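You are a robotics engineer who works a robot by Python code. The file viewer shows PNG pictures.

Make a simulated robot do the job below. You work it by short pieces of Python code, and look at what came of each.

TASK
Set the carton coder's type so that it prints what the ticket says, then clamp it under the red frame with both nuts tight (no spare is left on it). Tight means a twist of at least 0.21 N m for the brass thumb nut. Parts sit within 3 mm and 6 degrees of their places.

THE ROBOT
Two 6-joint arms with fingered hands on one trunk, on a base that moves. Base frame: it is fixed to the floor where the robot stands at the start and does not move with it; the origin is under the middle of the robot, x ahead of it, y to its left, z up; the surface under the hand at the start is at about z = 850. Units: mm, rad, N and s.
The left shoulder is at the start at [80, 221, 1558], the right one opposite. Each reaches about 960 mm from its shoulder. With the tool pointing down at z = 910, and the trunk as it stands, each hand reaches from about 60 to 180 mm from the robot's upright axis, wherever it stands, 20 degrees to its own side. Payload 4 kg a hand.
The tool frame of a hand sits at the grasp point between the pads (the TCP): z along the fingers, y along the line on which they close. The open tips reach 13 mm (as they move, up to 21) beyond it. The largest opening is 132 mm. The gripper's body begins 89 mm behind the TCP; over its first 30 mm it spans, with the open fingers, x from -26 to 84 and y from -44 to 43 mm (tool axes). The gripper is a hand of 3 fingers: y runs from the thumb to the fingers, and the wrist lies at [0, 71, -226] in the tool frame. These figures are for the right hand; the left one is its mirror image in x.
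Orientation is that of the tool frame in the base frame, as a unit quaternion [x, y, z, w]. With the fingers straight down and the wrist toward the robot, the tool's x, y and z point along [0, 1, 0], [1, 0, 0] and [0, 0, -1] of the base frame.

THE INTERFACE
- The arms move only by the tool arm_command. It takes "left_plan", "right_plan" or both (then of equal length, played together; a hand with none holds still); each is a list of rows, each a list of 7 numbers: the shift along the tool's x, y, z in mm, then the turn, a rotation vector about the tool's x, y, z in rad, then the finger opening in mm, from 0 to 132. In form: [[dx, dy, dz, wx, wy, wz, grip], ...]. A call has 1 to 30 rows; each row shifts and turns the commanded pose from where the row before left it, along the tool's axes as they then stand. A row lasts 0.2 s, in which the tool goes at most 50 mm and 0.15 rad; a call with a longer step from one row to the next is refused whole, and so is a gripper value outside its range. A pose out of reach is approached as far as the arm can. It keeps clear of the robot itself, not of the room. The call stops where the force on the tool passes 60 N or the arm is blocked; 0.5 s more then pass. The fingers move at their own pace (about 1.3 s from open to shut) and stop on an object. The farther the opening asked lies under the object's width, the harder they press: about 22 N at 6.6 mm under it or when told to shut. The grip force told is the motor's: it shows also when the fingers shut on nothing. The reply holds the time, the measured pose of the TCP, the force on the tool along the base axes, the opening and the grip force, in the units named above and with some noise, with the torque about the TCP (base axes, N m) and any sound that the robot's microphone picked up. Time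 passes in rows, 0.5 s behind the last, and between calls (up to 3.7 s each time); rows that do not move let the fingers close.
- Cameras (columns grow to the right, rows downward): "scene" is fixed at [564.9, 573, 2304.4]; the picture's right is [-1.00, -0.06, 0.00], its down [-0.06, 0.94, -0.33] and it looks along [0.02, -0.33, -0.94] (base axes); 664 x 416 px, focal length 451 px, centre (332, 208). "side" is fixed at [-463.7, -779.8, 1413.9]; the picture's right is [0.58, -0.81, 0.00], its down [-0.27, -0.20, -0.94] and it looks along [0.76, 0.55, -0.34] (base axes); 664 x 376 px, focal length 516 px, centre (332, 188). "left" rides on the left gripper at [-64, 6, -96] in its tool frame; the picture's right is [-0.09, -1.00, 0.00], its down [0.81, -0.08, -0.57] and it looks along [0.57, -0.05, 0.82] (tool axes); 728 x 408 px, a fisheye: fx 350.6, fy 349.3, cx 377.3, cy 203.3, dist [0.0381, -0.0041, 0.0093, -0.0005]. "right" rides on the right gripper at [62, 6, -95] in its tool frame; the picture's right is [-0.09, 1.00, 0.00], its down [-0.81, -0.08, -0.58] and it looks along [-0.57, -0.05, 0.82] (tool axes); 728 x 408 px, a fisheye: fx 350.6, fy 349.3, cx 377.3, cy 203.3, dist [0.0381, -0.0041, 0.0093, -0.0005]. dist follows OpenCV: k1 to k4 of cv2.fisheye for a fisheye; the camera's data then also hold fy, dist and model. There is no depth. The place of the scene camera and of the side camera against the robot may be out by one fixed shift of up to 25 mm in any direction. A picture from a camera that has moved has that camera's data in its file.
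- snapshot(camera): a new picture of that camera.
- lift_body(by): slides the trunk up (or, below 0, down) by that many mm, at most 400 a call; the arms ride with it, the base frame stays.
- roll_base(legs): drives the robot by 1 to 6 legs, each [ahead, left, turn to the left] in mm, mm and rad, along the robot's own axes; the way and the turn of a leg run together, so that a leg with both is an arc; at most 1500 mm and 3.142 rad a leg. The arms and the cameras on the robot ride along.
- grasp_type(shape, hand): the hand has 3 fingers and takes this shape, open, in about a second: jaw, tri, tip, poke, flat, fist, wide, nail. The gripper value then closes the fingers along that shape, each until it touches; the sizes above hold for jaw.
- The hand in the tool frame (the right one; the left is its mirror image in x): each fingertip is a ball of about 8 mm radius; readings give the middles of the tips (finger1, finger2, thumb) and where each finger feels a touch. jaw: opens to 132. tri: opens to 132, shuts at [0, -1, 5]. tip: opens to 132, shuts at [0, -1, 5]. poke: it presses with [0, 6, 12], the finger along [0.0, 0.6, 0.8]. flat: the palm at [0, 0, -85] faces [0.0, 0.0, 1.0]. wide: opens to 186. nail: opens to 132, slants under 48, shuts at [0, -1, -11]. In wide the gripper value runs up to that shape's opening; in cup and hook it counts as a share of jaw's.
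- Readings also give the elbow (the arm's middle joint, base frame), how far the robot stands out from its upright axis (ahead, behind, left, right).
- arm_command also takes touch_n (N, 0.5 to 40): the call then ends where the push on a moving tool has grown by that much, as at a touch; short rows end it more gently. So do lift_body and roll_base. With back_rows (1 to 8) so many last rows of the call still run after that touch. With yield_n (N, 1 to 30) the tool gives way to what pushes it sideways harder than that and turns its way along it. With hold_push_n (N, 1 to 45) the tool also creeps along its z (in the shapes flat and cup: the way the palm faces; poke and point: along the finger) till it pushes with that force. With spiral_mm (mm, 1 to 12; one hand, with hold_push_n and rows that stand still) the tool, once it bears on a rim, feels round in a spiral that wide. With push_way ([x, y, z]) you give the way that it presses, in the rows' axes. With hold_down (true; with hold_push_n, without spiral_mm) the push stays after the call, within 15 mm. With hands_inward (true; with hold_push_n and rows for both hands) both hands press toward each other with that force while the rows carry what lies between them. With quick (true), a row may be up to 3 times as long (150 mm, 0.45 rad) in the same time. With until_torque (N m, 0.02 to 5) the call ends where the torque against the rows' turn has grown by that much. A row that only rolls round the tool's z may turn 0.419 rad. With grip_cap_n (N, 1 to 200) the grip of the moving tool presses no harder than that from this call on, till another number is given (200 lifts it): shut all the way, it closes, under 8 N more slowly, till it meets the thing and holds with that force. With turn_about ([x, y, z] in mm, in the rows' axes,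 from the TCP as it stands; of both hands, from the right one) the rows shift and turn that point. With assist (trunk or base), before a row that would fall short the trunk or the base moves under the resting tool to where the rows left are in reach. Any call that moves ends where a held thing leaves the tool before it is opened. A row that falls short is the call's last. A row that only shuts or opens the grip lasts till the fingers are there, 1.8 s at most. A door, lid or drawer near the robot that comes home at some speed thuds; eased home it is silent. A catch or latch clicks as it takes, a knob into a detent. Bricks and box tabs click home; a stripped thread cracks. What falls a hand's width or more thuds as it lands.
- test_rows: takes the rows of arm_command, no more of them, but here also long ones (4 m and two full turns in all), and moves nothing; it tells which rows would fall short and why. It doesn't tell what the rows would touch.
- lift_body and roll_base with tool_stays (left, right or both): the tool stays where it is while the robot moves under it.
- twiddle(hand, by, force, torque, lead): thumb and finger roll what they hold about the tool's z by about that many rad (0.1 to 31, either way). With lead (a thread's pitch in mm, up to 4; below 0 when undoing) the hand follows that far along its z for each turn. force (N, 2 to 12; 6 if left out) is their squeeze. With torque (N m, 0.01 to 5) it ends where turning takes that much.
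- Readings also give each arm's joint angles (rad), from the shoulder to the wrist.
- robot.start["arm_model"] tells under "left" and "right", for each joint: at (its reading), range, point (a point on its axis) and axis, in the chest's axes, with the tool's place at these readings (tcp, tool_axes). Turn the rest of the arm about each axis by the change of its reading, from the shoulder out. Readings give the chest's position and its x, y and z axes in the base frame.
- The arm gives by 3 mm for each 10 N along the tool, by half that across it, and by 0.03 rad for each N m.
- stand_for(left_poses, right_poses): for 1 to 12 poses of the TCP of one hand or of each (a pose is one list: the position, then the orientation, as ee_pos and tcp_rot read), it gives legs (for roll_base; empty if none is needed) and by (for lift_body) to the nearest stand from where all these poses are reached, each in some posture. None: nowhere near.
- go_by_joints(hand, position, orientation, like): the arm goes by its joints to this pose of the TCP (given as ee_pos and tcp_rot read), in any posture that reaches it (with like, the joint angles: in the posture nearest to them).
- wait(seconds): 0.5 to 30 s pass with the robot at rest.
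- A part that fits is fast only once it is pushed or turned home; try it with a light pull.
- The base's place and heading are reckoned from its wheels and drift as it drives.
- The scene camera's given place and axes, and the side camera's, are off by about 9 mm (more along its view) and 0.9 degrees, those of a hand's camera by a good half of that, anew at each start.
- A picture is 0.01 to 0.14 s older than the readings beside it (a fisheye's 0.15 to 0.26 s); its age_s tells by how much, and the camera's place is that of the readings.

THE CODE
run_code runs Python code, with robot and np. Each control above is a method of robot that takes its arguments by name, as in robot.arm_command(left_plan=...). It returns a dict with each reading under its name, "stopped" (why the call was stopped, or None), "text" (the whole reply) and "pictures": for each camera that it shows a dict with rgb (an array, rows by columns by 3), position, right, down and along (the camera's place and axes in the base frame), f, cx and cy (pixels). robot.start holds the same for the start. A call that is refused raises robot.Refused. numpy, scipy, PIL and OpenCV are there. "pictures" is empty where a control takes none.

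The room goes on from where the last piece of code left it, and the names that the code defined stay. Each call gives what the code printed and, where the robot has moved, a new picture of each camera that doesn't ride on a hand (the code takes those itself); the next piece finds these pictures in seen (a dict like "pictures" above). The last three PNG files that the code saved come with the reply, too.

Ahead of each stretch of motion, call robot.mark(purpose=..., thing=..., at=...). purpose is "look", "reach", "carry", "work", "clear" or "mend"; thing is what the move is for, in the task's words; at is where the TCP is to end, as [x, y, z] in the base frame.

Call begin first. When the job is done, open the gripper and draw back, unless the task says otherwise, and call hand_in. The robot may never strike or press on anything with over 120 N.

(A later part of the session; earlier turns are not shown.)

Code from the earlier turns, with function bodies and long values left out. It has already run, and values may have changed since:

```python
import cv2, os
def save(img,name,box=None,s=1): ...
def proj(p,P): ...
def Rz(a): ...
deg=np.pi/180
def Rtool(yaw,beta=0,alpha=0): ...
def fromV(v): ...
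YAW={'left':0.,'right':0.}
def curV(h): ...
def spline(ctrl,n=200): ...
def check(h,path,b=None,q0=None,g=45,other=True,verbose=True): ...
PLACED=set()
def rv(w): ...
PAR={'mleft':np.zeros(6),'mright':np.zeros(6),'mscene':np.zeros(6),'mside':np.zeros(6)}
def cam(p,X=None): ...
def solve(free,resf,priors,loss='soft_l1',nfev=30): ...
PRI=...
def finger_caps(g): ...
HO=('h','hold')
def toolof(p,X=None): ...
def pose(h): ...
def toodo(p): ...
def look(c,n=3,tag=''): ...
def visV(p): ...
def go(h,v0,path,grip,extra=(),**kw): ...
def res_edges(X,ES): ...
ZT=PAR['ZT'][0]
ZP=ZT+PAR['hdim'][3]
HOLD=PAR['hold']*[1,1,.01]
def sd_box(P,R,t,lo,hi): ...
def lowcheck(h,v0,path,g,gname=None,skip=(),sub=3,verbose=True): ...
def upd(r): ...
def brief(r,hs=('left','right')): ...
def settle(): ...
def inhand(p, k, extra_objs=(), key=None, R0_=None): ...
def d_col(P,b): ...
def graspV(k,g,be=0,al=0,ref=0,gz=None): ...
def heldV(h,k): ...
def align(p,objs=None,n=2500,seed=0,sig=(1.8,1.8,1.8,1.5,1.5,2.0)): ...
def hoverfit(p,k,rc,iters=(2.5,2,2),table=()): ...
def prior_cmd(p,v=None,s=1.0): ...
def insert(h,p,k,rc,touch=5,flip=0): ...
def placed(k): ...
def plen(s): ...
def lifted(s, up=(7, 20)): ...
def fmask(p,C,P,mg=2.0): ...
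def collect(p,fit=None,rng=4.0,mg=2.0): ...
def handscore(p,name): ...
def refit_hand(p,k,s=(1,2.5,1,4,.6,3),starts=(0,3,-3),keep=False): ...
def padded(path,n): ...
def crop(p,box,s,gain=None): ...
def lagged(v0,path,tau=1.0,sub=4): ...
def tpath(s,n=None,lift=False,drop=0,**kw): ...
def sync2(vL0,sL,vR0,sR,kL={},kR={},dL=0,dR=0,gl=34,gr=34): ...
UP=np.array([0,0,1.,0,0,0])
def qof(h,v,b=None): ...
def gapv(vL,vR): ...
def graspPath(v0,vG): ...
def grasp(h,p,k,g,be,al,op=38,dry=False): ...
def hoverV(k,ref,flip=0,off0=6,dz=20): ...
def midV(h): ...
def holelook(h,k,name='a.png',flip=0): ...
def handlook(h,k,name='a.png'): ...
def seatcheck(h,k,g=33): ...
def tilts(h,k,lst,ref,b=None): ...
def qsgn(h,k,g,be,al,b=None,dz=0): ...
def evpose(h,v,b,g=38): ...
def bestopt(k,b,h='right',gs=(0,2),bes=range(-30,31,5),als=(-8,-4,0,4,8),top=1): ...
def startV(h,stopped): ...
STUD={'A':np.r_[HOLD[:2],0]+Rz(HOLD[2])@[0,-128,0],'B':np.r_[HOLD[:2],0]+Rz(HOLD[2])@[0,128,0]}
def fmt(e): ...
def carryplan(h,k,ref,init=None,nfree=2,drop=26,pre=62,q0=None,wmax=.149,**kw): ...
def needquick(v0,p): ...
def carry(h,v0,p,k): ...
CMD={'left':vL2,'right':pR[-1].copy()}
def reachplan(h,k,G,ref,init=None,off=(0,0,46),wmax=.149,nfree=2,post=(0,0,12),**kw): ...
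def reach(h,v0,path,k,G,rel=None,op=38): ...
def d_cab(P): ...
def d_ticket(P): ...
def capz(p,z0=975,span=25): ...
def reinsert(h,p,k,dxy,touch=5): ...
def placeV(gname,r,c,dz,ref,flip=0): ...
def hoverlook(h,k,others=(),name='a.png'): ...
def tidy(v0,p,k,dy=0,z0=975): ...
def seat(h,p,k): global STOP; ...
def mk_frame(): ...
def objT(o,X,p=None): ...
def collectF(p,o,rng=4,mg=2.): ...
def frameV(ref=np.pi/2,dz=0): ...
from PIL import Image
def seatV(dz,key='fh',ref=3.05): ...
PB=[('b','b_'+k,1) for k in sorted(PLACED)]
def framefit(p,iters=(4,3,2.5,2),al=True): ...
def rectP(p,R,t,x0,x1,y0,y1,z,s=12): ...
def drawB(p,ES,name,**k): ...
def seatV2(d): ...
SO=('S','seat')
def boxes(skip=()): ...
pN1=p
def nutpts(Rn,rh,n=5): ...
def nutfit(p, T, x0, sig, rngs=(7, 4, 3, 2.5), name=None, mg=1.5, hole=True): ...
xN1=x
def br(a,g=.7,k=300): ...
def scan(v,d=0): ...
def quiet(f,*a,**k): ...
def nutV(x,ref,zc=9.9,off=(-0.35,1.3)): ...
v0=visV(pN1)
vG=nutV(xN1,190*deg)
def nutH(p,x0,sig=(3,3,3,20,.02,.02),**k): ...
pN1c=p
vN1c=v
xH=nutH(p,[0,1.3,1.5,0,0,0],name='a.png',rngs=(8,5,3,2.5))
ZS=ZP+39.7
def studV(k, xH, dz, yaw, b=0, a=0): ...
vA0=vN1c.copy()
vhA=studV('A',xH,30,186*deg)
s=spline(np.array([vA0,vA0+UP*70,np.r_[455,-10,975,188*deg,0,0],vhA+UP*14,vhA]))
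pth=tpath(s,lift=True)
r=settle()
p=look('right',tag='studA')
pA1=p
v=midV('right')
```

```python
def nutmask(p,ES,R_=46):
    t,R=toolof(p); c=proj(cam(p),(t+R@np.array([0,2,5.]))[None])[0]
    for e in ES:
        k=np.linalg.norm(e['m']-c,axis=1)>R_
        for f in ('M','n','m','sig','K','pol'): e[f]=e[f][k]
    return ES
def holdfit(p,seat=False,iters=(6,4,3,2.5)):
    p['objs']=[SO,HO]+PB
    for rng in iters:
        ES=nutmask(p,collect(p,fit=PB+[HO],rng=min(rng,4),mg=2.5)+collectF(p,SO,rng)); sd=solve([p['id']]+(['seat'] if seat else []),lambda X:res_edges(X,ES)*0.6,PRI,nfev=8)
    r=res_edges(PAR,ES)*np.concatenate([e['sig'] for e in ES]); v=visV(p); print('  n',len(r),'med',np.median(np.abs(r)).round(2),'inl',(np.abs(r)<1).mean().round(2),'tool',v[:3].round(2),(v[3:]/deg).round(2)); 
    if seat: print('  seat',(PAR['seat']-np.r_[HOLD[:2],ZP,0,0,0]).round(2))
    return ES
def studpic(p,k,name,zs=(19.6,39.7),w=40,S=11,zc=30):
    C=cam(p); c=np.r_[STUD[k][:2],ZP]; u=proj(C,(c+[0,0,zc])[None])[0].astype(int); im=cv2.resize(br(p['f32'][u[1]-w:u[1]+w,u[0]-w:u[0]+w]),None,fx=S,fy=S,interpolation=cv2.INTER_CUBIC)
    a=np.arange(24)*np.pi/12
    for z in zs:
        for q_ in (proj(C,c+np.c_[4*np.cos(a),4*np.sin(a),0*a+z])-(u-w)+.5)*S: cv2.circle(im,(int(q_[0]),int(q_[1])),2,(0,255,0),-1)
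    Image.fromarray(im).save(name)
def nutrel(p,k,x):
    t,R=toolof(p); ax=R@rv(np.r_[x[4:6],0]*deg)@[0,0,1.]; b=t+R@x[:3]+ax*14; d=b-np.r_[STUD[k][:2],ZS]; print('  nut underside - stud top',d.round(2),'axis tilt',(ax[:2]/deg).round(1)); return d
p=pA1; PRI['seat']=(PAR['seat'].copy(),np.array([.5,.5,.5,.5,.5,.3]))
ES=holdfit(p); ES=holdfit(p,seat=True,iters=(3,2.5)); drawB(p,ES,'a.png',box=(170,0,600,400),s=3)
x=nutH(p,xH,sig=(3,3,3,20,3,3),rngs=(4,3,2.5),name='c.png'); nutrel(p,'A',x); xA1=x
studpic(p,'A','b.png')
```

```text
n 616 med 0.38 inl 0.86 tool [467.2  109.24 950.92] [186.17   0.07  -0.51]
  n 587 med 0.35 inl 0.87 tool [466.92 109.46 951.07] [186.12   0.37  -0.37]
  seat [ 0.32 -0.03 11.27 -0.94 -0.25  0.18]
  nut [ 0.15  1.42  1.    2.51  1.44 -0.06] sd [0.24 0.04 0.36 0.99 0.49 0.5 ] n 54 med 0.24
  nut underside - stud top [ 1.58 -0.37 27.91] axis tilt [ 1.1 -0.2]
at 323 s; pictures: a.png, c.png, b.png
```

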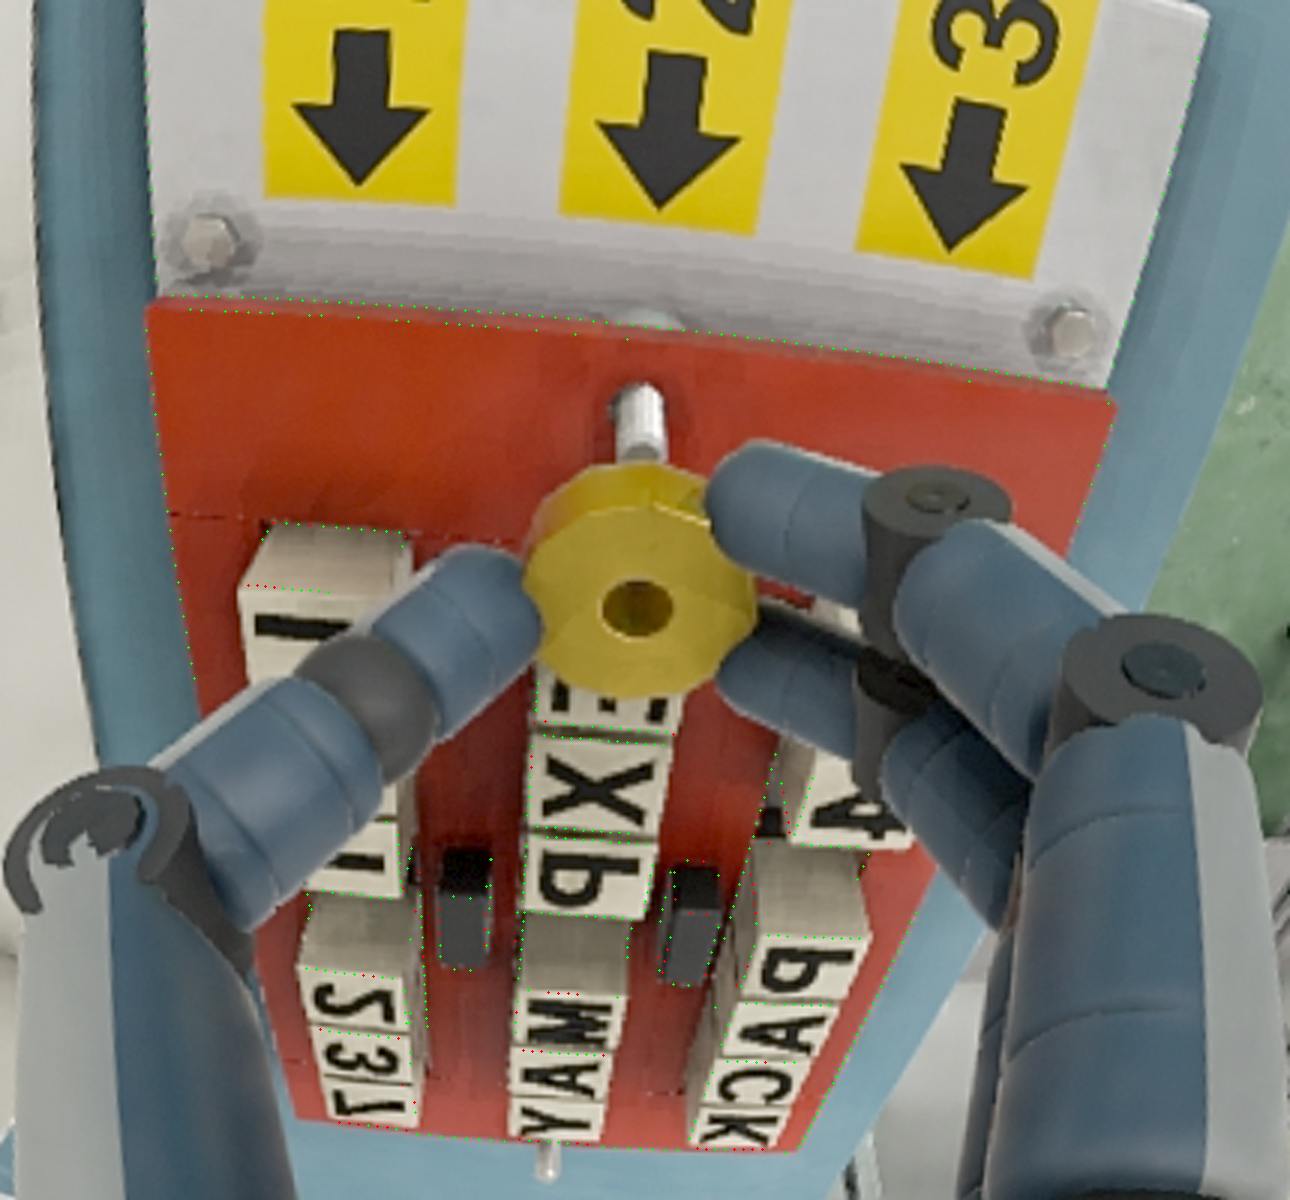

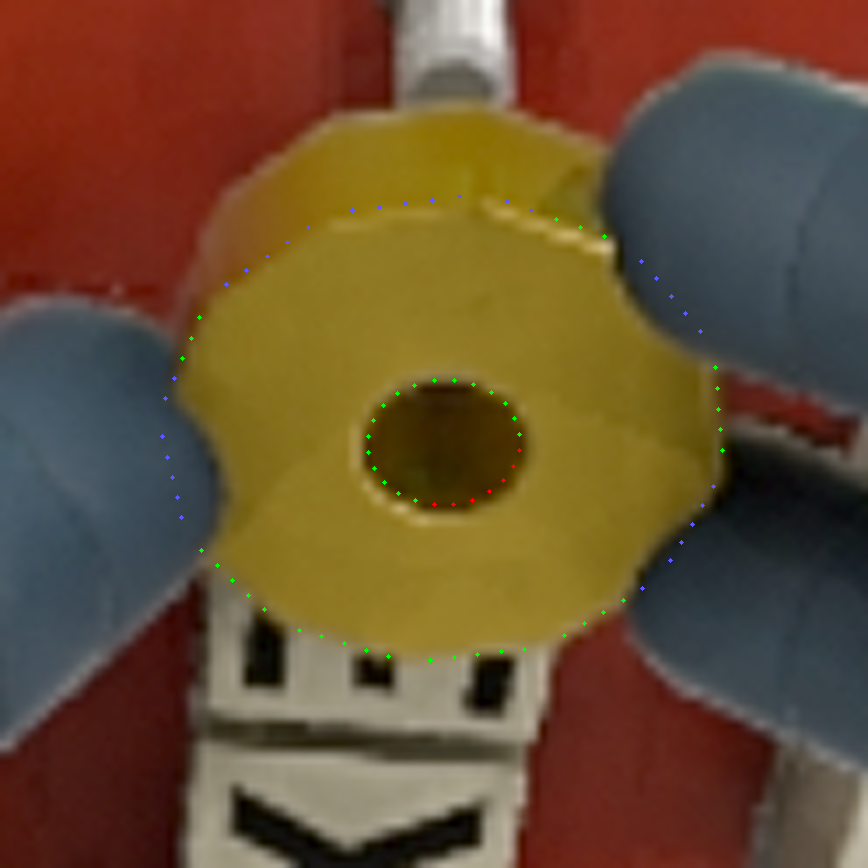

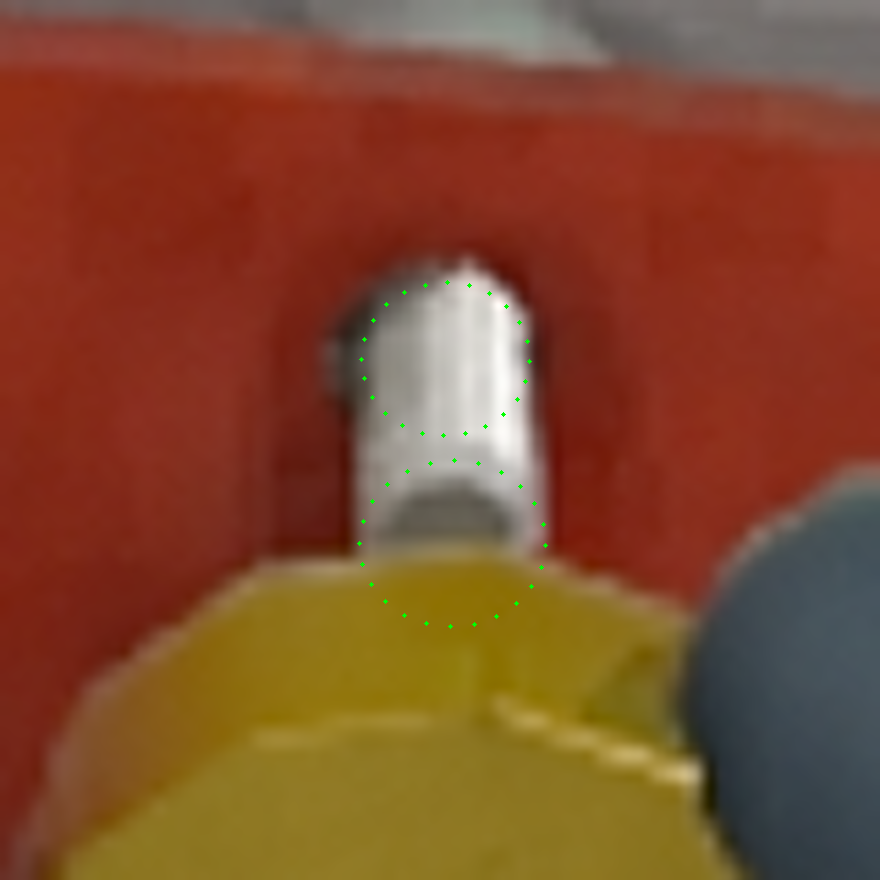

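```python
xH=(np.array([0.1,1.9,0.5,2.8,1.8,-0.3])*0+xA1); xH[0]=0.1; xH[1]=1.5
v0=visV(pA1); v0[4]*=0.3; vT=studV('A',xH,3.5,186*deg,0,-0.7*deg); pth=graspPath(v0,vT)
r=go('right',v0,pth,[14]*5); r=settle(); CMD['right']=vT.copy(); brief(r,('right',))
p=look('right',tag='studA2'); pA2=p; prior_cmd(p,vT)
ES=holdfit(p); x=nutH(p,xH,sig=(.5,1,1,20,1,1),rngs=(4,3,2.5),name='c.png'); nutrel(p,'A',x); xA2=x
studpic(p,'A','b.png')
```

```text
t 325.1 stopped None chest z 1543.2
  right [467.8 109.3 928.7] [186.1  -0.2  -0.3] F [-0.15, 0.14, -0.83] M [0.03, -0.01, -0.02] w 25.0 gf 9.8 q [-1.339, -0.093, 0.0, 1.74, -0.656, -1.414, -1.878] touch [[7.8, 14.3, 4.4], [-6.9, 13.1, 4.2], [-0.6, -12.2, 3.4]]
  n 560 med 0.36 inl 0.86 tool [466.81 109.67 925.97] [186.1    0.22  -0.32]
  nut [0.3  1.47 0.73 2.41 1.36 0.25] sd [0.23 0.05 0.34 1.12 0.45 0.43] n 53 med 0.27
  nut underside - stud top [ 1.44 -0.35  3.08] axis tilt [ 1.1 -0.4]
at 325 s; pictures: scene, side, c.png, b.png
```

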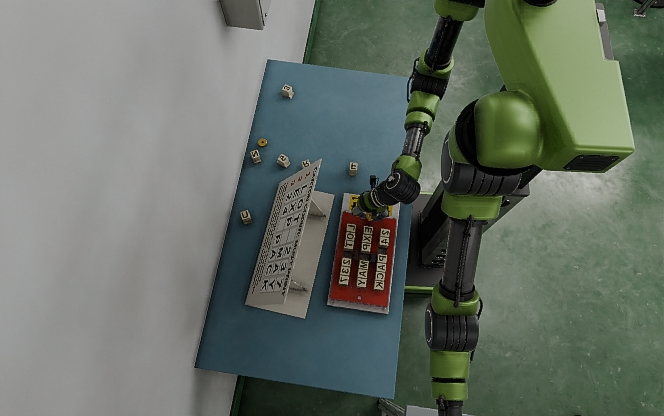

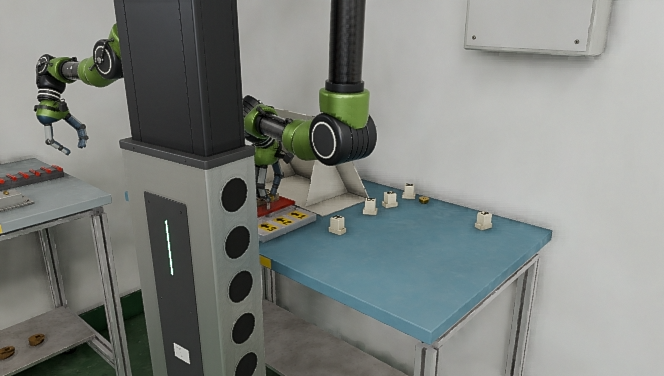

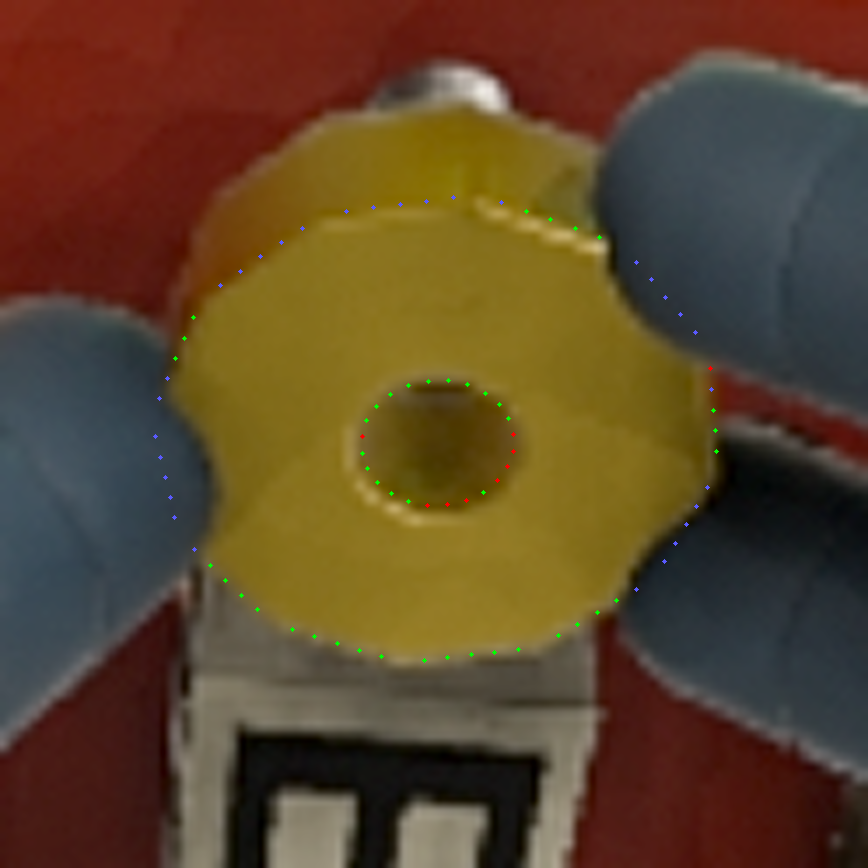

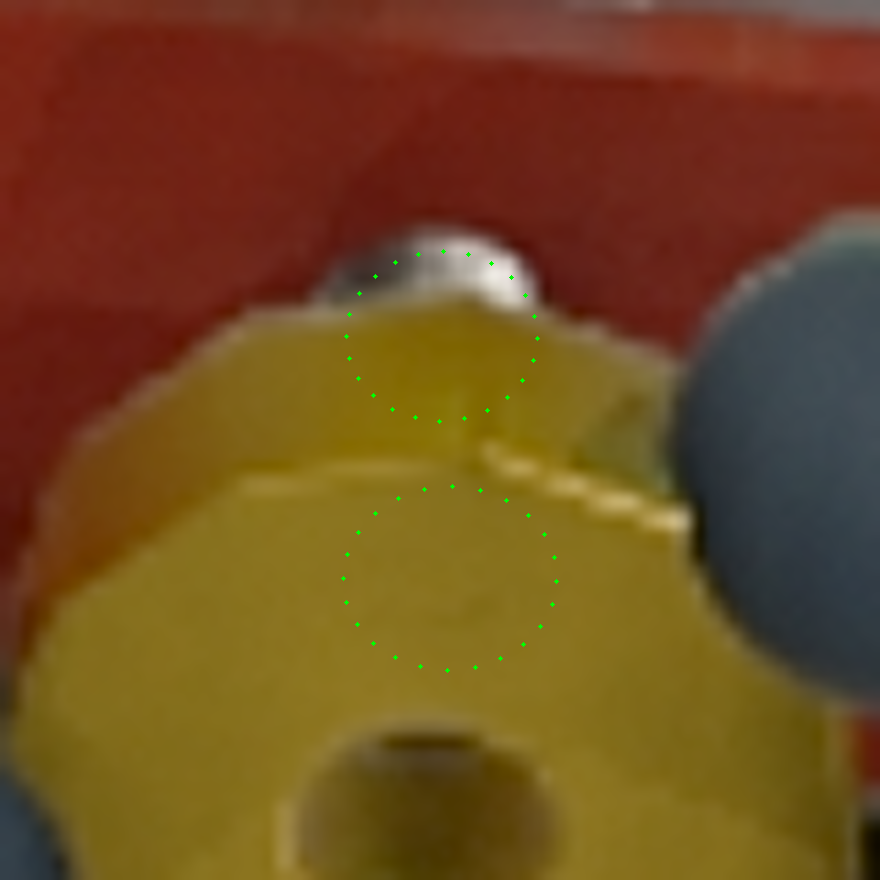

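```python
v0=visV(pA2); vT=v0+np.r_[-1.45,0.3,-1.3,0,0,0]; pth=np.array([v0+(vT-v0)*.6,vT])
r=go('right',v0,pth,[14]*2); r=settle(); CMD['right']=vT.copy(); brief(r,('right',))
p=look('right',tag='studA3'); pA3=p; prior_cmd(p,vT)
ES=holdfit(p); x=nutH(p,xH,sig=(.5,1,1,20,1,1),rngs=(4,3,2.5)); nutrel(p,'A',x); xA3=x
```

```text
t 326.6 stopped None chest z 1543.2
  right [465.3 109.2 927.5] [186.1  -0.2  -0.2] F [0.14, 0.17, -0.54] M [0.01, 0.01, -0.03] w 25.0 gf 9.7 q [-1.344, -0.094, 0.0, 1.738, -0.656, -1.415, -1.871] touch [[8.2, 13.4, 4.4], [-6.9, 13.6, 3.9], [-0.3, -12.1, 2.7]]
  n 569 med 0.34 inl 0.88 tool [464.62 109.53 924.93] [186.1    0.25  -0.27]
  nut [0.35 1.5  0.63 0.86 1.13 0.42] sd [0.23 0.05 0.34 1.03 0.45 0.42] n 55 med 0.27
  nut underside - stud top [-0.81 -0.6   2.13] axis tilt [ 0.9 -0.6]
at 327 s; pictures: scene, side
```

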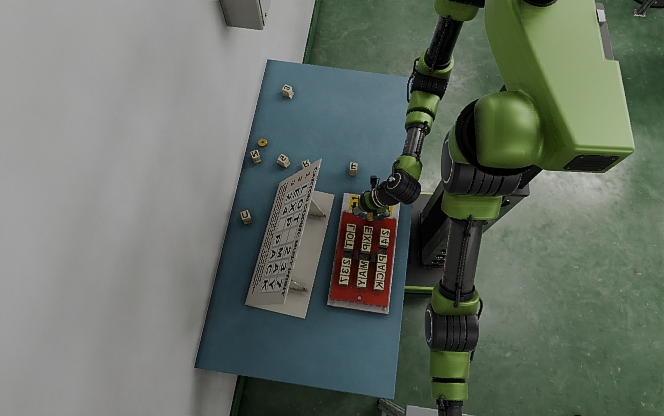

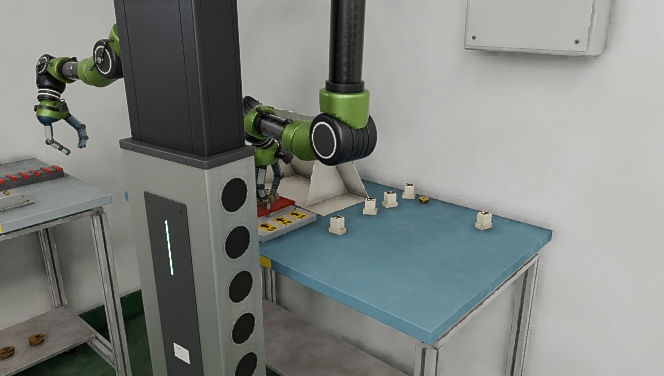

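```python
v0=visV(pA3); c=np.r_[0.45,0.7,0,0,0,0]; pth=np.array([v0+c*min(1,(i+1)/1.5)-UP*d for i,d in enumerate([0.6,1.5,2.5,3.5,4.5,5.5,6.5,7.5,9,10.5,12])])
r=go('right',v0,pth,[14]*len(pth),touch_n=2.5); print(r['stopped'],r['right_contact_force']); r=settle(); brief(r,('right',))
p=look('right',tag='studA4'); pA4=p; v=v0.copy(); v[:3]+=curV('right')[:3]-[465.3,109.2,927.5]; prior_cmd(p,v)
ES=holdfit(p); x=nutH(p,xH,sig=(.5,1,1,20,1,1),rngs=(4,3,2.5),name='c.png'); nutrel(p,'A',x); xA4=x
```

```text
None [-0.1, 0.3, -1.8]
t 329.5 stopped None chest z 1543.2
  right [465.2 110.1 915.5] [186.1  -0.3  -0.2] F [-0.19, -0.25, -0.93] M [0.0, -0.03, -0.01] w 25.0 gf 9.9 q [-1.342, -0.091, 0.0, 1.698, -0.66, -1.386, -1.85] touch [[7.8, 15.5, 4.1], [-7.2, 13.8, 3.7], [-0.4, -12.4, 3.3]]
  n 535 med 0.41 inl 0.86 tool [465.32 109.95 913.05] [186.01   0.39  -0.16]
  nut [0.07 1.35 1.04 3.11 1.24 0.08] sd [0.19 0.04 0.29 0.88 0.39 0.38] n 58 med 0.18
  nut underside - stud top [  0.05   0.16 -10.16] axis tilt [ 1.1 -0.4]
at 330 s; pictures: scene, side, c.png
```

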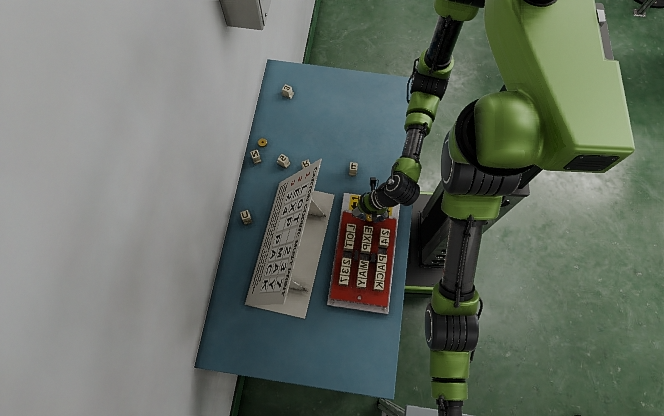

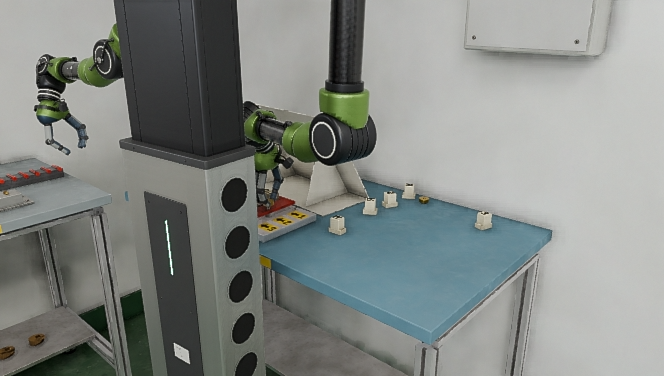

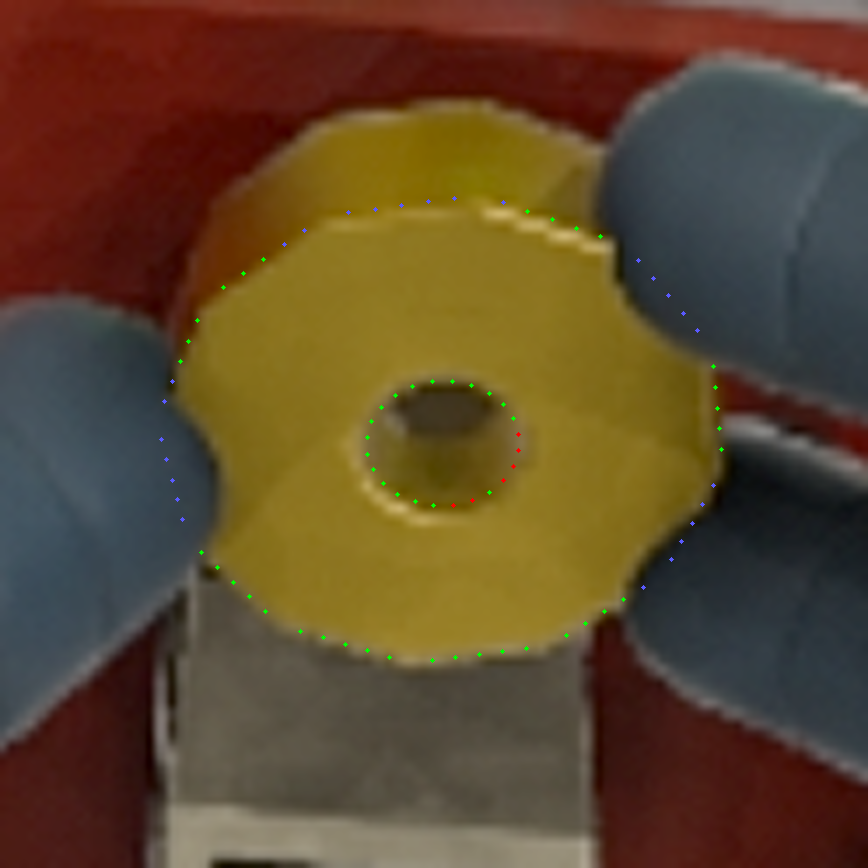

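```python
v0=visV(pA4); pth=np.array([v0-UP*d for d in [1,2.2,3.4,4.6,5.8,7,8,9,10]])
r=go('right',v0,pth,[14]*len(pth),touch_n=2.5); print(r['stopped'],r['right_contact_force']); r=settle(); brief(r,('right',)); print([l for l in r['text'].split('\n') if 'allow' in l])
p=look('right',tag='studA5'); pA5=p; v=v0.copy(); v[:3]+=curV('right')[:3]-[465.2,110.1,915.5]; prior_cmd(p,v)
ES=holdfit(p); x=nutH(p,xA4,sig=(.5,1,1,20,1,1),rngs=(4,3,2.5),name='c.png'); nutrel(p,'A',x); xA5=x
```

```text
stopped in row 6 (right hand): the force on the tool changed by as much as was asked; the commanded pose now lies on the row's line, as far along as the tool got [0.8, -0.2, -0.1]
t 331.7 stopped None chest z 1543.2
  right [465.9 110.2 911.4] [186.2  -0.3  -0.2] F [1.28, -0.13, -1.21] M [0.01, 0.02, 0.02] w 25.2 gf 10.3 q [-1.342, -0.089, 0.0, 1.686, -0.661, -1.377, -1.843] touch [[8.5, 13.9, 3.0], [-7.5, 13.6, 3.1], [0.3, -12.5, 3.1]]
[]
  n 546 med 0.38 inl 0.86 tool [465.09 110.2  908.65] [186.01   0.39  -0.17]
  nut [ 0.54  1.17  0.43  2.24  0.98 -0.07] sd [0.21 0.04 0.31 1.   0.45 0.42] n 54 med 0.25
  nut underside - stud top [ -0.02   0.   -13.95] axis tilt [ 0.8 -0.2]
at 332 s; pictures: scene, side, c.png
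```

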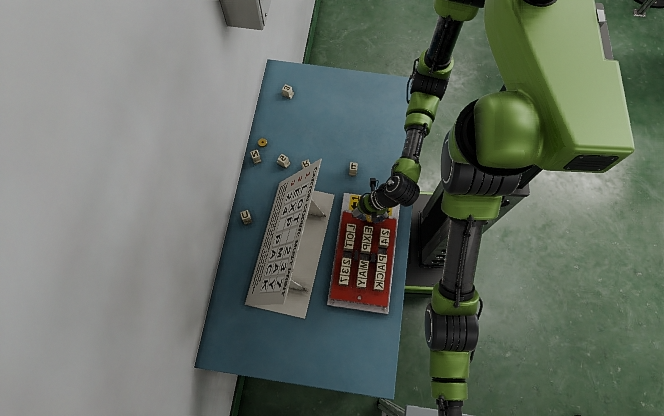

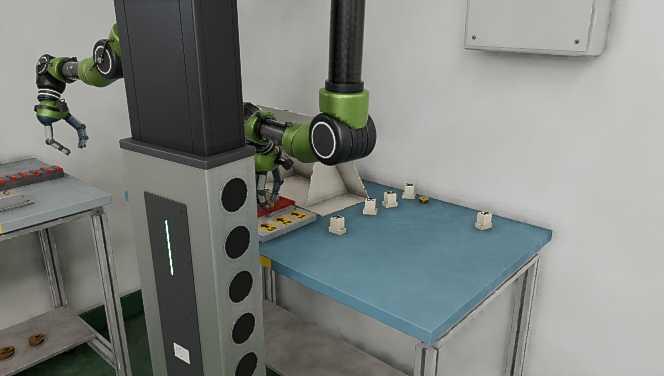

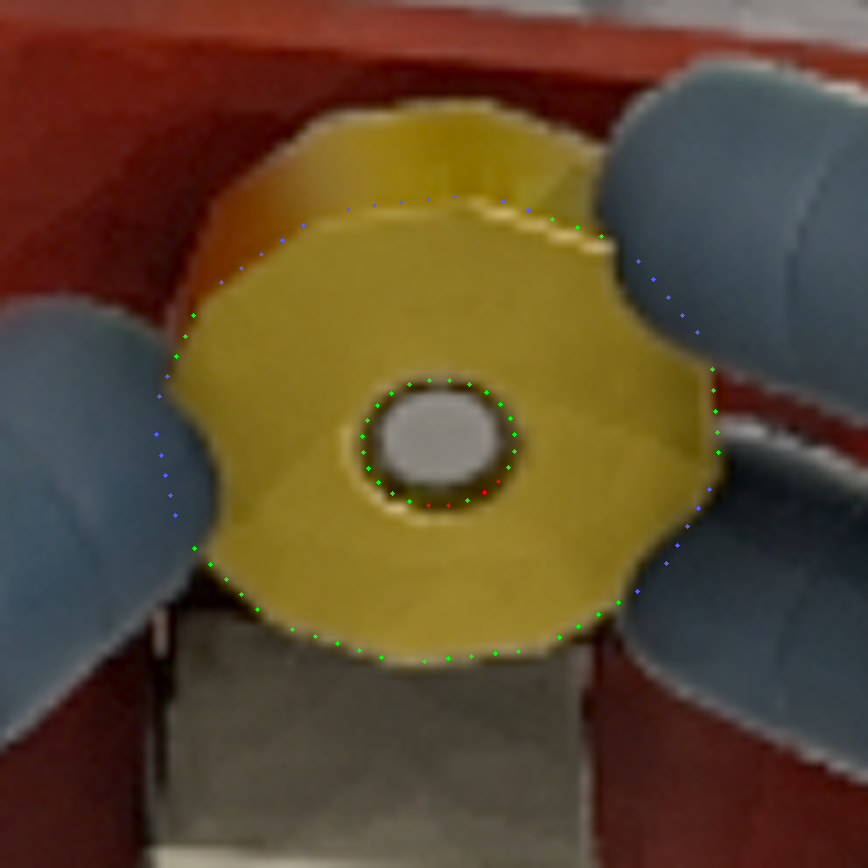

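```python
robot.mark(purpose='work',thing='brass thumb nut',at=toodo(pose('right')[0]-[0,0,6]))
r=upd(robot.arm_command(right_plan=[[0,0.1,0.4,0,0,0,14]]*2+[[0,0,0,0,0,0,14]]*4,hold_push_n=3)); print(r['stopped'],r['right_contact_force']); brief(r,('right',)); print(r['text'])
p=look('right',tag='studA6'); pA6=p; v=visV(pA5); v[:3]+=curV('right')[:3]-[465.9,110.2,911.4]; prior_cmd(p,v)
ES=holdfit(p); x=nutH(p,xA4,sig=(.5,1,1,20,1,1),rngs=(4,3,2.5),name='c.png'); nutrel(p,'A',x); xA6=x
```

```text
None [1.2, -0.4, 2.0]
t 333.1 stopped None chest z 1543.2
  right [465.6 110.1 910.9] [186.2  -0.3  -0.2] F [1.06, -0.44, 3.49] M [0.02, 0.0, -0.03] w 25.5 gf 9.6 q [-1.344, -0.089, 0.0, 1.684, -0.661, -1.377, -1.841] touch [[8.4, 14.5, 4.9], [-7.5, 14.1, 4.5], [-0.2, -13.0, 2.8]]
time_s: 333.1
left_ee_pos: [284.2, 734.9, 1000.6]
left_tcp_rot: [0.705, 0.678, -0.035, 0.203]
left_contact_force: [0.1, -0.2, -1.3]
left_mean force: [-0.01, 0.14, -0.03]
left_moment: [0.0, -0.01, 0.01]
left_gripper_width: 32.4
left_grasp_force: 0.1
left_shape: tri
left_fingertips: [[-11.8, 22.8, 4.9], [12.5, 22.6, 5.2], [-0.1, -24.4, 3.3]]
left_joint angles: [1.592, 0.681, 0.0, 0.855, -0.485, -1.785, -1.799]
left_elbow: [306.5, 465.3, 1277.9]
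right_ee_pos: [464.7, 109.4, 910.9]
right_tcp_rot: [0.745, -0.667, -0.003, 0.0]
right_contact_force: [1.2, -0.4, 2.0]
right_mean force: [1.06, -0.44, 3.49]
right_moment: [0.02, 0.0, -0.03]
right_gripper_width: 25.5
right_grasp_force: 9.6
right_shape: tip
right_fingertips: [[12.3, 17.4, 4.4], [-12.7, 16.6, 4.4], [-0.1, -18.1, 2.4]]
right_touch: [[8.4, 14.5, 4.9], [-7.5, 14.1, 4.5], [-0.2, -13.0, 2.8]]
right_joint angles: [-1.344, -0.089, 0.0, 1.684, -0.661, -1.377, -1.841]
right_elbow: [319.1, -235.8, 1164.2]
right joints allow a turn about the tool's z of: [1.047, -0.873]
trunk travel left (down, up): [-796.0, 44.0]
robot x, y, heading: [239.6, -21.6, 0.004]
stands out: [293.0, 290.0, 877.0, 303.0]
chest position: [238.4, -17.3, 1543.2]
chest axes: [[1.0, 0.0052, -0.0007], [-0.0052, 1.0, -0.0021], [0.0007, 0.0022, 1.0]]
  n 537 med 0.39 inl 0.83 tool [464.75 110.22 908.26] [185.97   0.45  -0.11]
  nut [0.24 0.96 0.32 3.28 1.11 0.12] sd [0.2  0.04 0.31 0.85 0.38 0.38] n 61 med 0.19
  nut underside - stud top [ -0.12   0.29 -14.23] axis tilt [ 1.1 -0.5]
at 333 s; pictures: scene, side, c.png
```

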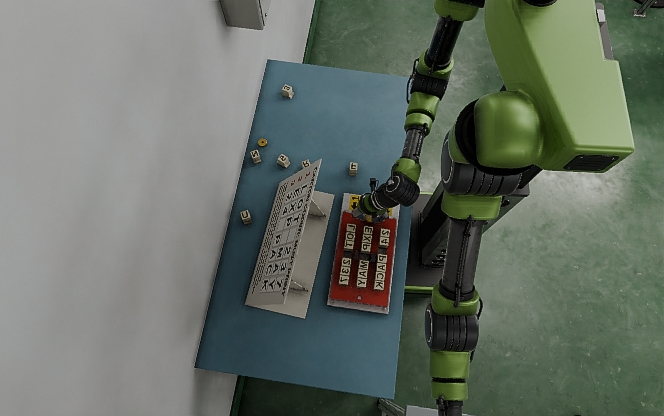

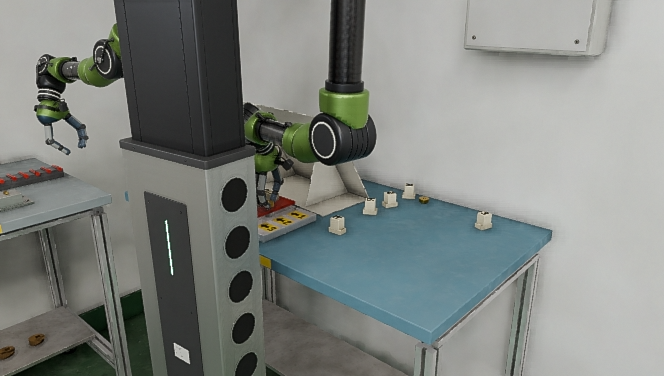

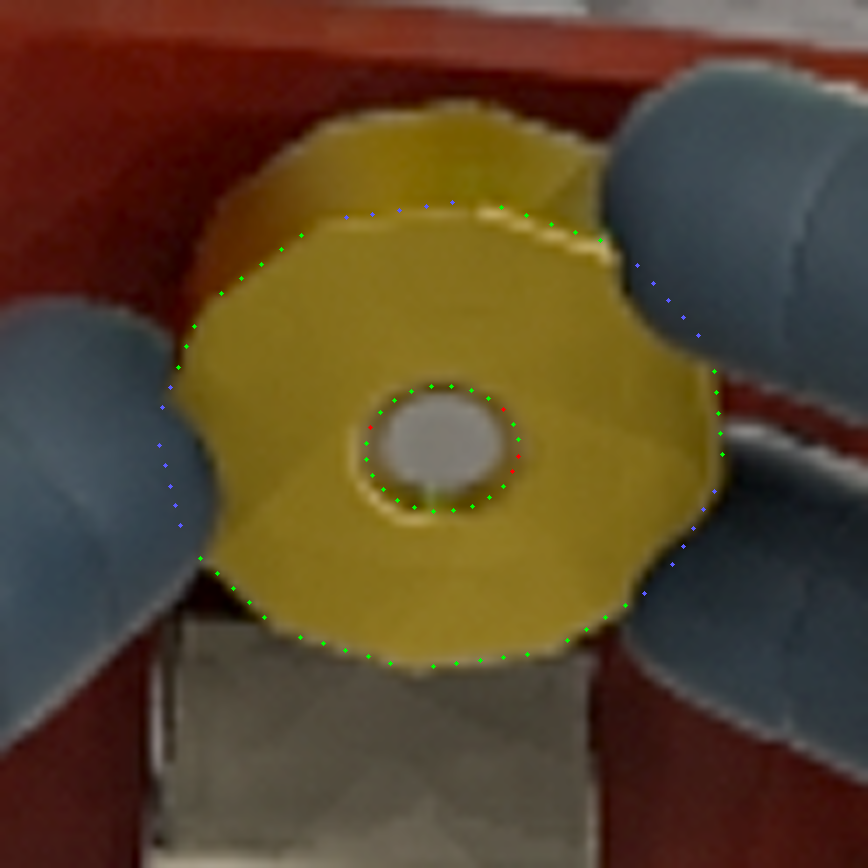

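```python
B=[b for b in boxes() if b[0] in PLACED]
for k in 'AB':
  for dz in (-14.2,-20):
    for g in (26,31):
        row=[]
        for y in range(105,250,10):
            v=studV(k,np.array([0,1.2,.5,0,0,0]),dz,y*deg); p_,R_=fromV(v); S=finger_caps(g); P=S[:,:3]@R_.T+p_
            row.append(min((sd_box(P,Rb,t,lo,hi)-S[:,3]).min() for _,Rb,t,lo,hi in B))
        print(k,dz,g,' '.join('%5.1f'%x for x in row))
print('          ',' '.join('%5d'%y for y in range(105,250,10)))
```

```text
A -14.2 26  -3.8  -3.8  -3.1  -1.6   0.8   4.8   8.7  12.5  16.5  16.3  11.7   7.2   3.0  -0.2  -1.9
A -14.2 31  -5.3  -5.2  -4.5  -2.9   0.5   4.8   9.1  13.4  17.8  15.2  11.8   6.8   2.0  -1.9  -3.8
A -20 26  -6.9  -6.7  -5.7  -4.1  -0.1   4.6   8.7  12.5  16.5  13.9  11.1   6.3   1.2  -3.2  -5.1
A -20 31  -8.6  -8.6  -7.3  -4.9   0.1   4.8   9.1  13.1  17.4  12.6   9.5   6.3   0.9  -4.1  -6.5
B -14.2 26  -1.5   0.2   3.6   7.9  12.5  16.7  16.3  12.3   8.5   4.5   0.7  -1.6  -3.0  -3.7  -3.6
B -14.2 31  -3.4  -1.4   2.7   7.6  12.5  15.4  17.5  13.1   8.8   4.5   0.2  -2.9  -4.4  -5.1  -5.2
B -20 26  -4.8  -2.6   1.9   7.0  11.1  14.1  16.3  12.3   8.5   4.3  -0.4  -4.2  -5.6  -6.6  -6.6
B -20 31  -6.1  -3.4   1.7   7.0   9.6  13.0  17.4  12.5   8.8   4.5  -0.3  -5.1  -7.3  -8.4  -8.6
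             105   115   125   135   145   155   165   175   185   195   205   215   225   235   245
at 333 s; pictures: none, as the robot has not moved
```

```python
r=upd(robot.twiddle(hand='right',by=0.5,force=6,torque=0.27,lead=1.25)); brief(r,('right',)); print(r['text'][-700:]); print(r['text'][:200])
p=look('right',tag='studA7'); pA7=p; v=visV(pA6); v+=curV('right')-np.r_[465.6,110.1,910.9,186.2*deg,-.3*deg,-.2*deg]; prior_cmd(p,v)
ES=holdfit(p); x=nutH(p,xA6,sig=(.5,1,1,20,1,1),rngs=(5,3,2.5),name='c.png'); nutrel(p,'A',x); xA7=x
```

```text
t 338.8 stopped None chest z 1543.2
  right [464.9 110.9 911.3] [157.6  -0.   -0.3] F [0.54, -0.44, 0.8] M [0.01, 0.02, 0.0] w 34.1 gf 0.0 q [-1.353, 0.003, 0.0, 1.585, -0.688, -1.695, -1.442] touch None
   {'fingers rolled': 0.506, 'strokes': 1}
2, 911.3]
right_tcp_rot: [-0.557, 0.831, 0.002, -0.001]
right_contact_force: [0.2, 0.3, -0.2]
right_mean force: [0.54, -0.44, 0.8]
right_moment: [0.01, 0.02, 0.0]
right_gripper_width: 34.1
right_grasp_force: 0.0
right_shape: tip
right_fingertips: [[11.8, 24.8, 4.8], [-12.0, 25.4, 5.4], [0.5, -26.0, 3.8]]
right_joint angles: [-1.353, 0.003, 0.0, 1.585, -0.688, -1.695, -1.442]
right_elbow: [327.1, -202.5, 1166.9]
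trunk travel left (down, up): [-796.0, 44.0]
robot x, y, heading: [239.6, -21.6, 0.004]
stands out: [294.0, 290.0, 877.0, 303.0]
chest position: [238.2, -17.0, 1543.2]
chest axes: [[1.0, 0.0052, -0.0005], [-0.0052, 1.0, -0.0024], [0.0005, 0.0024, 1.0]]
fingers rolled: 0.506
strokes: 1
time_s: 338.8
left_ee_pos: [284.1, 734.9, 1000.5]
left_tcp_rot: [0.705, 0.678, -0.035, 0.203]
left_contact_force: [-0.2, -0.7, -0.1]
left_mean force: [-0.09, -0.18, 0.17]
left_moment: [-0.01, 0.0, 0.0
  n 638 med 0.37 inl 0.89 tool [464.83 110.69 907.06] [157.61   0.06  -0.1 ]
  nut [ 1.19  0.1  -0.68  4.21  0.58  0.12] sd [0.15 0.03 0.22 0.67 0.32 0.34] n 78 med 0.21
  nut underside - stud top [  0.18   0.06 -14.43] axis tilt [ 0.4 -0.4]
at 339 s; pictures: scene, side, c.png
```

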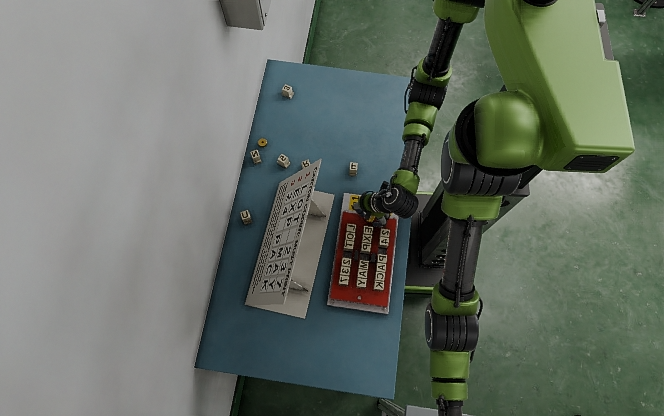

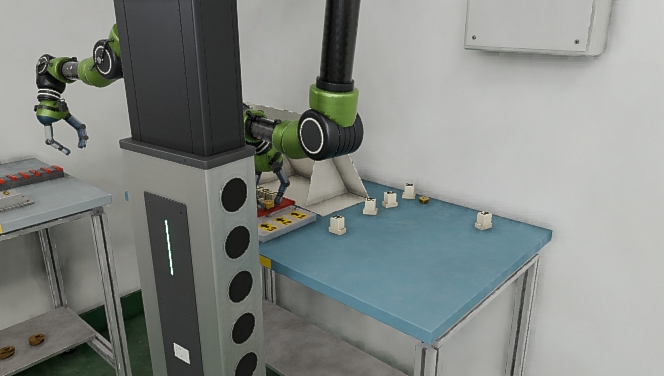

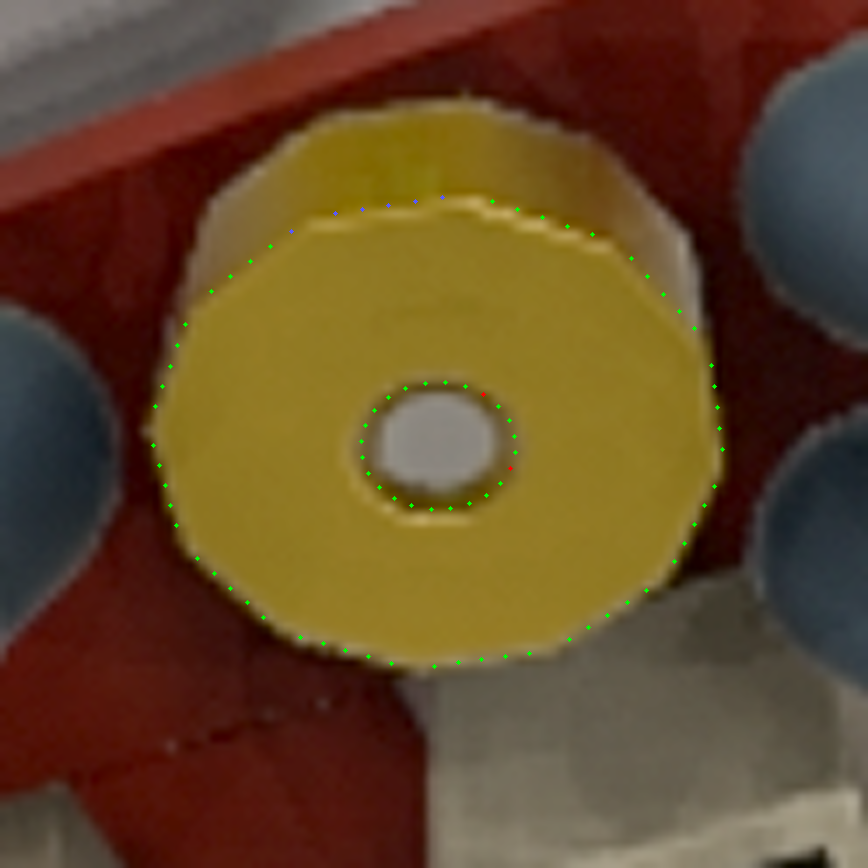

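```python
def swing(a,g,n=5):
    w=np.array([.5]+[1]*(n-2)+[.5]); return [[0,0,0,0,0,float(a*x),g] for x in w/w.sum()]
rows=[[0.5,-0.2,-0.6,0,0,-0.1,34.5]]+swing(-(62.5*deg-0.1),34.5,n=4)
r=upd(robot.arm_command(right_plan=rows)); YAW['right']=220*deg; print(r['stopped']); brief(r,('right',))
def nutlook(k,tag,x0=None,name='c.png',off=np.array([0,0,-3.]),pr=True):
    p=look('right',tag=tag); v=curV('right'); v[:3]+=off; prior_cmd(p,v); ES=holdfit(p)
    x=None
    for a in ((0,15) if x0 is None else (x0,)):
        x_=quiet(nutH,p,[0,.8,0,a,0,0],sig=(2,2,2,20,.5,.5),rngs=(8,5,3,2.5)); x=x_ if x is None or abs(x_[3]-a)<abs(x[3]) else x
    x=nutH(p,x,sig=(2,2,2,20,.5,.5),rngs=(3,2.5),name=name); d=nutrel(p,k,x); return p,x,d
pA8,x,d=nutlook('A','studA8')
```

```text
None
t 340.5 stopped None chest z 1543.2
  right [466.1 108.8 910.1] [219.9  -0.4  -0. ] F [0.7, -1.1, 1.2] M [-0.02, -0.02, -0.02] w 34.2 gf 0.0 q [-1.265, -0.175, 0.0, 1.763, -0.415, -1.012, -2.449] touch None
  n 697 med 0.35 inl 0.86 tool [465.92 109.91 906.39] [219.95  -0.43  -0.49]
  nut [-0.58  1.44 -1.35  2.18  0.66  1.37] sd [0.15 0.03 0.22 0.66 0.26 0.29] n 78 med 0.19
  nut underside - stud top [  0.44  -0.2  -14.41] axis tilt [ 0.7 -0.6]
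at 341 s; pictures: scene, side, c.png
```

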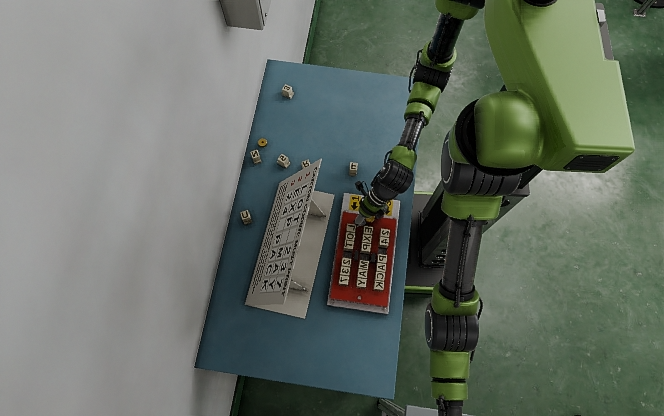

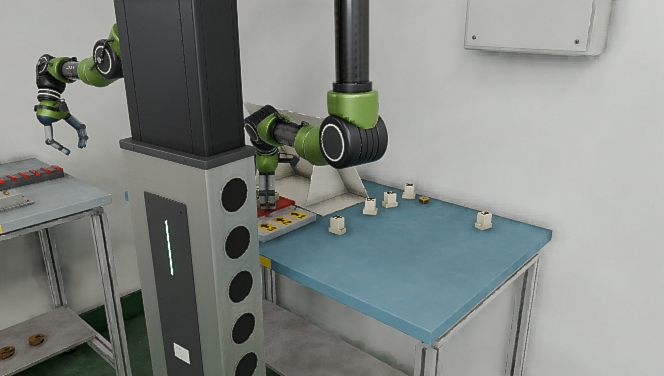

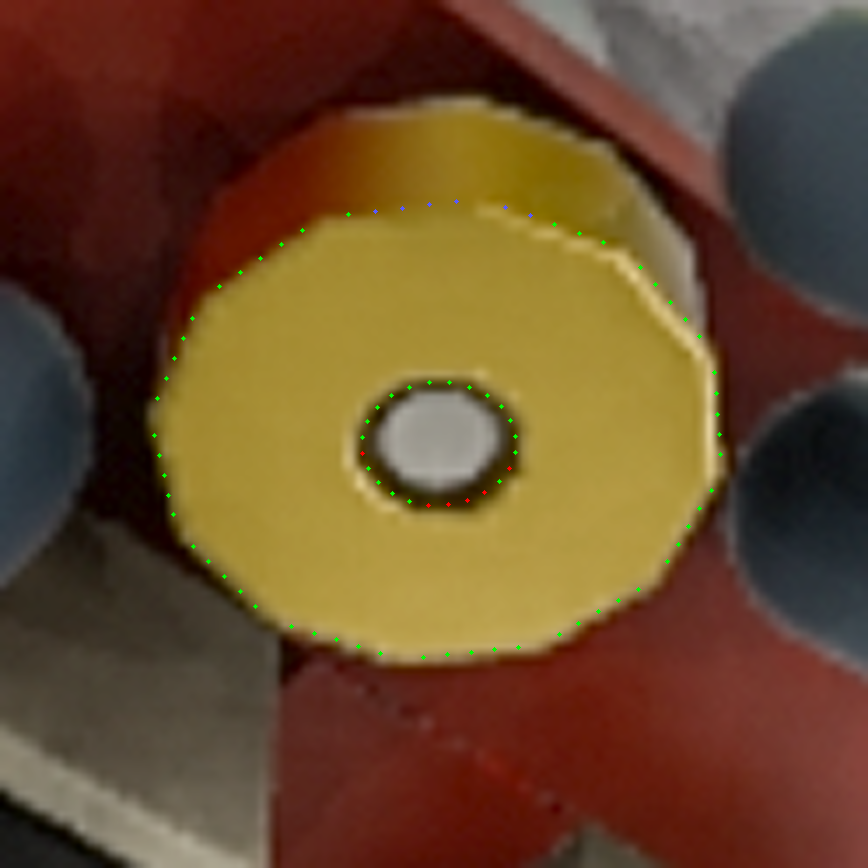

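```python
def stroke(a=70*deg,gc=18,go_=34.5,dz=0.,back=True,dxy=(0,0)):
    w=np.array([.17,.33,.33,.17]); rows=[[0,0,0,0,0,0,gc]]+[[0,0,0,0,0,float(a*x),gc] for x in w]+[[0,0,0,0,0,0,gc],[0,0,0,0,0,0,go_]]
    if back: rows+=[[0,0,0,0,0,float(-a*x),go_] for x in w]+[[dxy[0],dxy[1],dz,0,0,0,go_]]
    return rows
r=upd(robot.arm_command(right_plan=stroke()+stroke(),grip_cap_n=6,until_torque=0.15)); print(r['stopped']); brief(r,('right',))
pA9,x,d=nutlook('A','studA9')
```

```text
None
t 349.7 stopped None chest z 1543.2
  right [464.6 108.4 911.1] [219.9  -0.4   0.1] F [0.0, 0.6, 0.6] M [-0.01, -0.03, 0.01] w 33.4 gf 0.1 q [-1.272, -0.18, 0.0, 1.77, -0.421, -1.012, -2.44] touch None
  n 685 med 0.39 inl 0.88 tool [464.55 109.59 907.12] [219.8   -0.7   -0.15]
  nut [-0.02  0.18 -0.17 -4.75  0.32  1.82] sd [0.15 0.03 0.22 0.69 0.27 0.3 ] n 76 med 0.28
  nut underside - stud top [  0.42  -0.17 -14.88] axis tilt [ 0.9 -0.7]
at 350 s; pictures: scene, side, c.png
```

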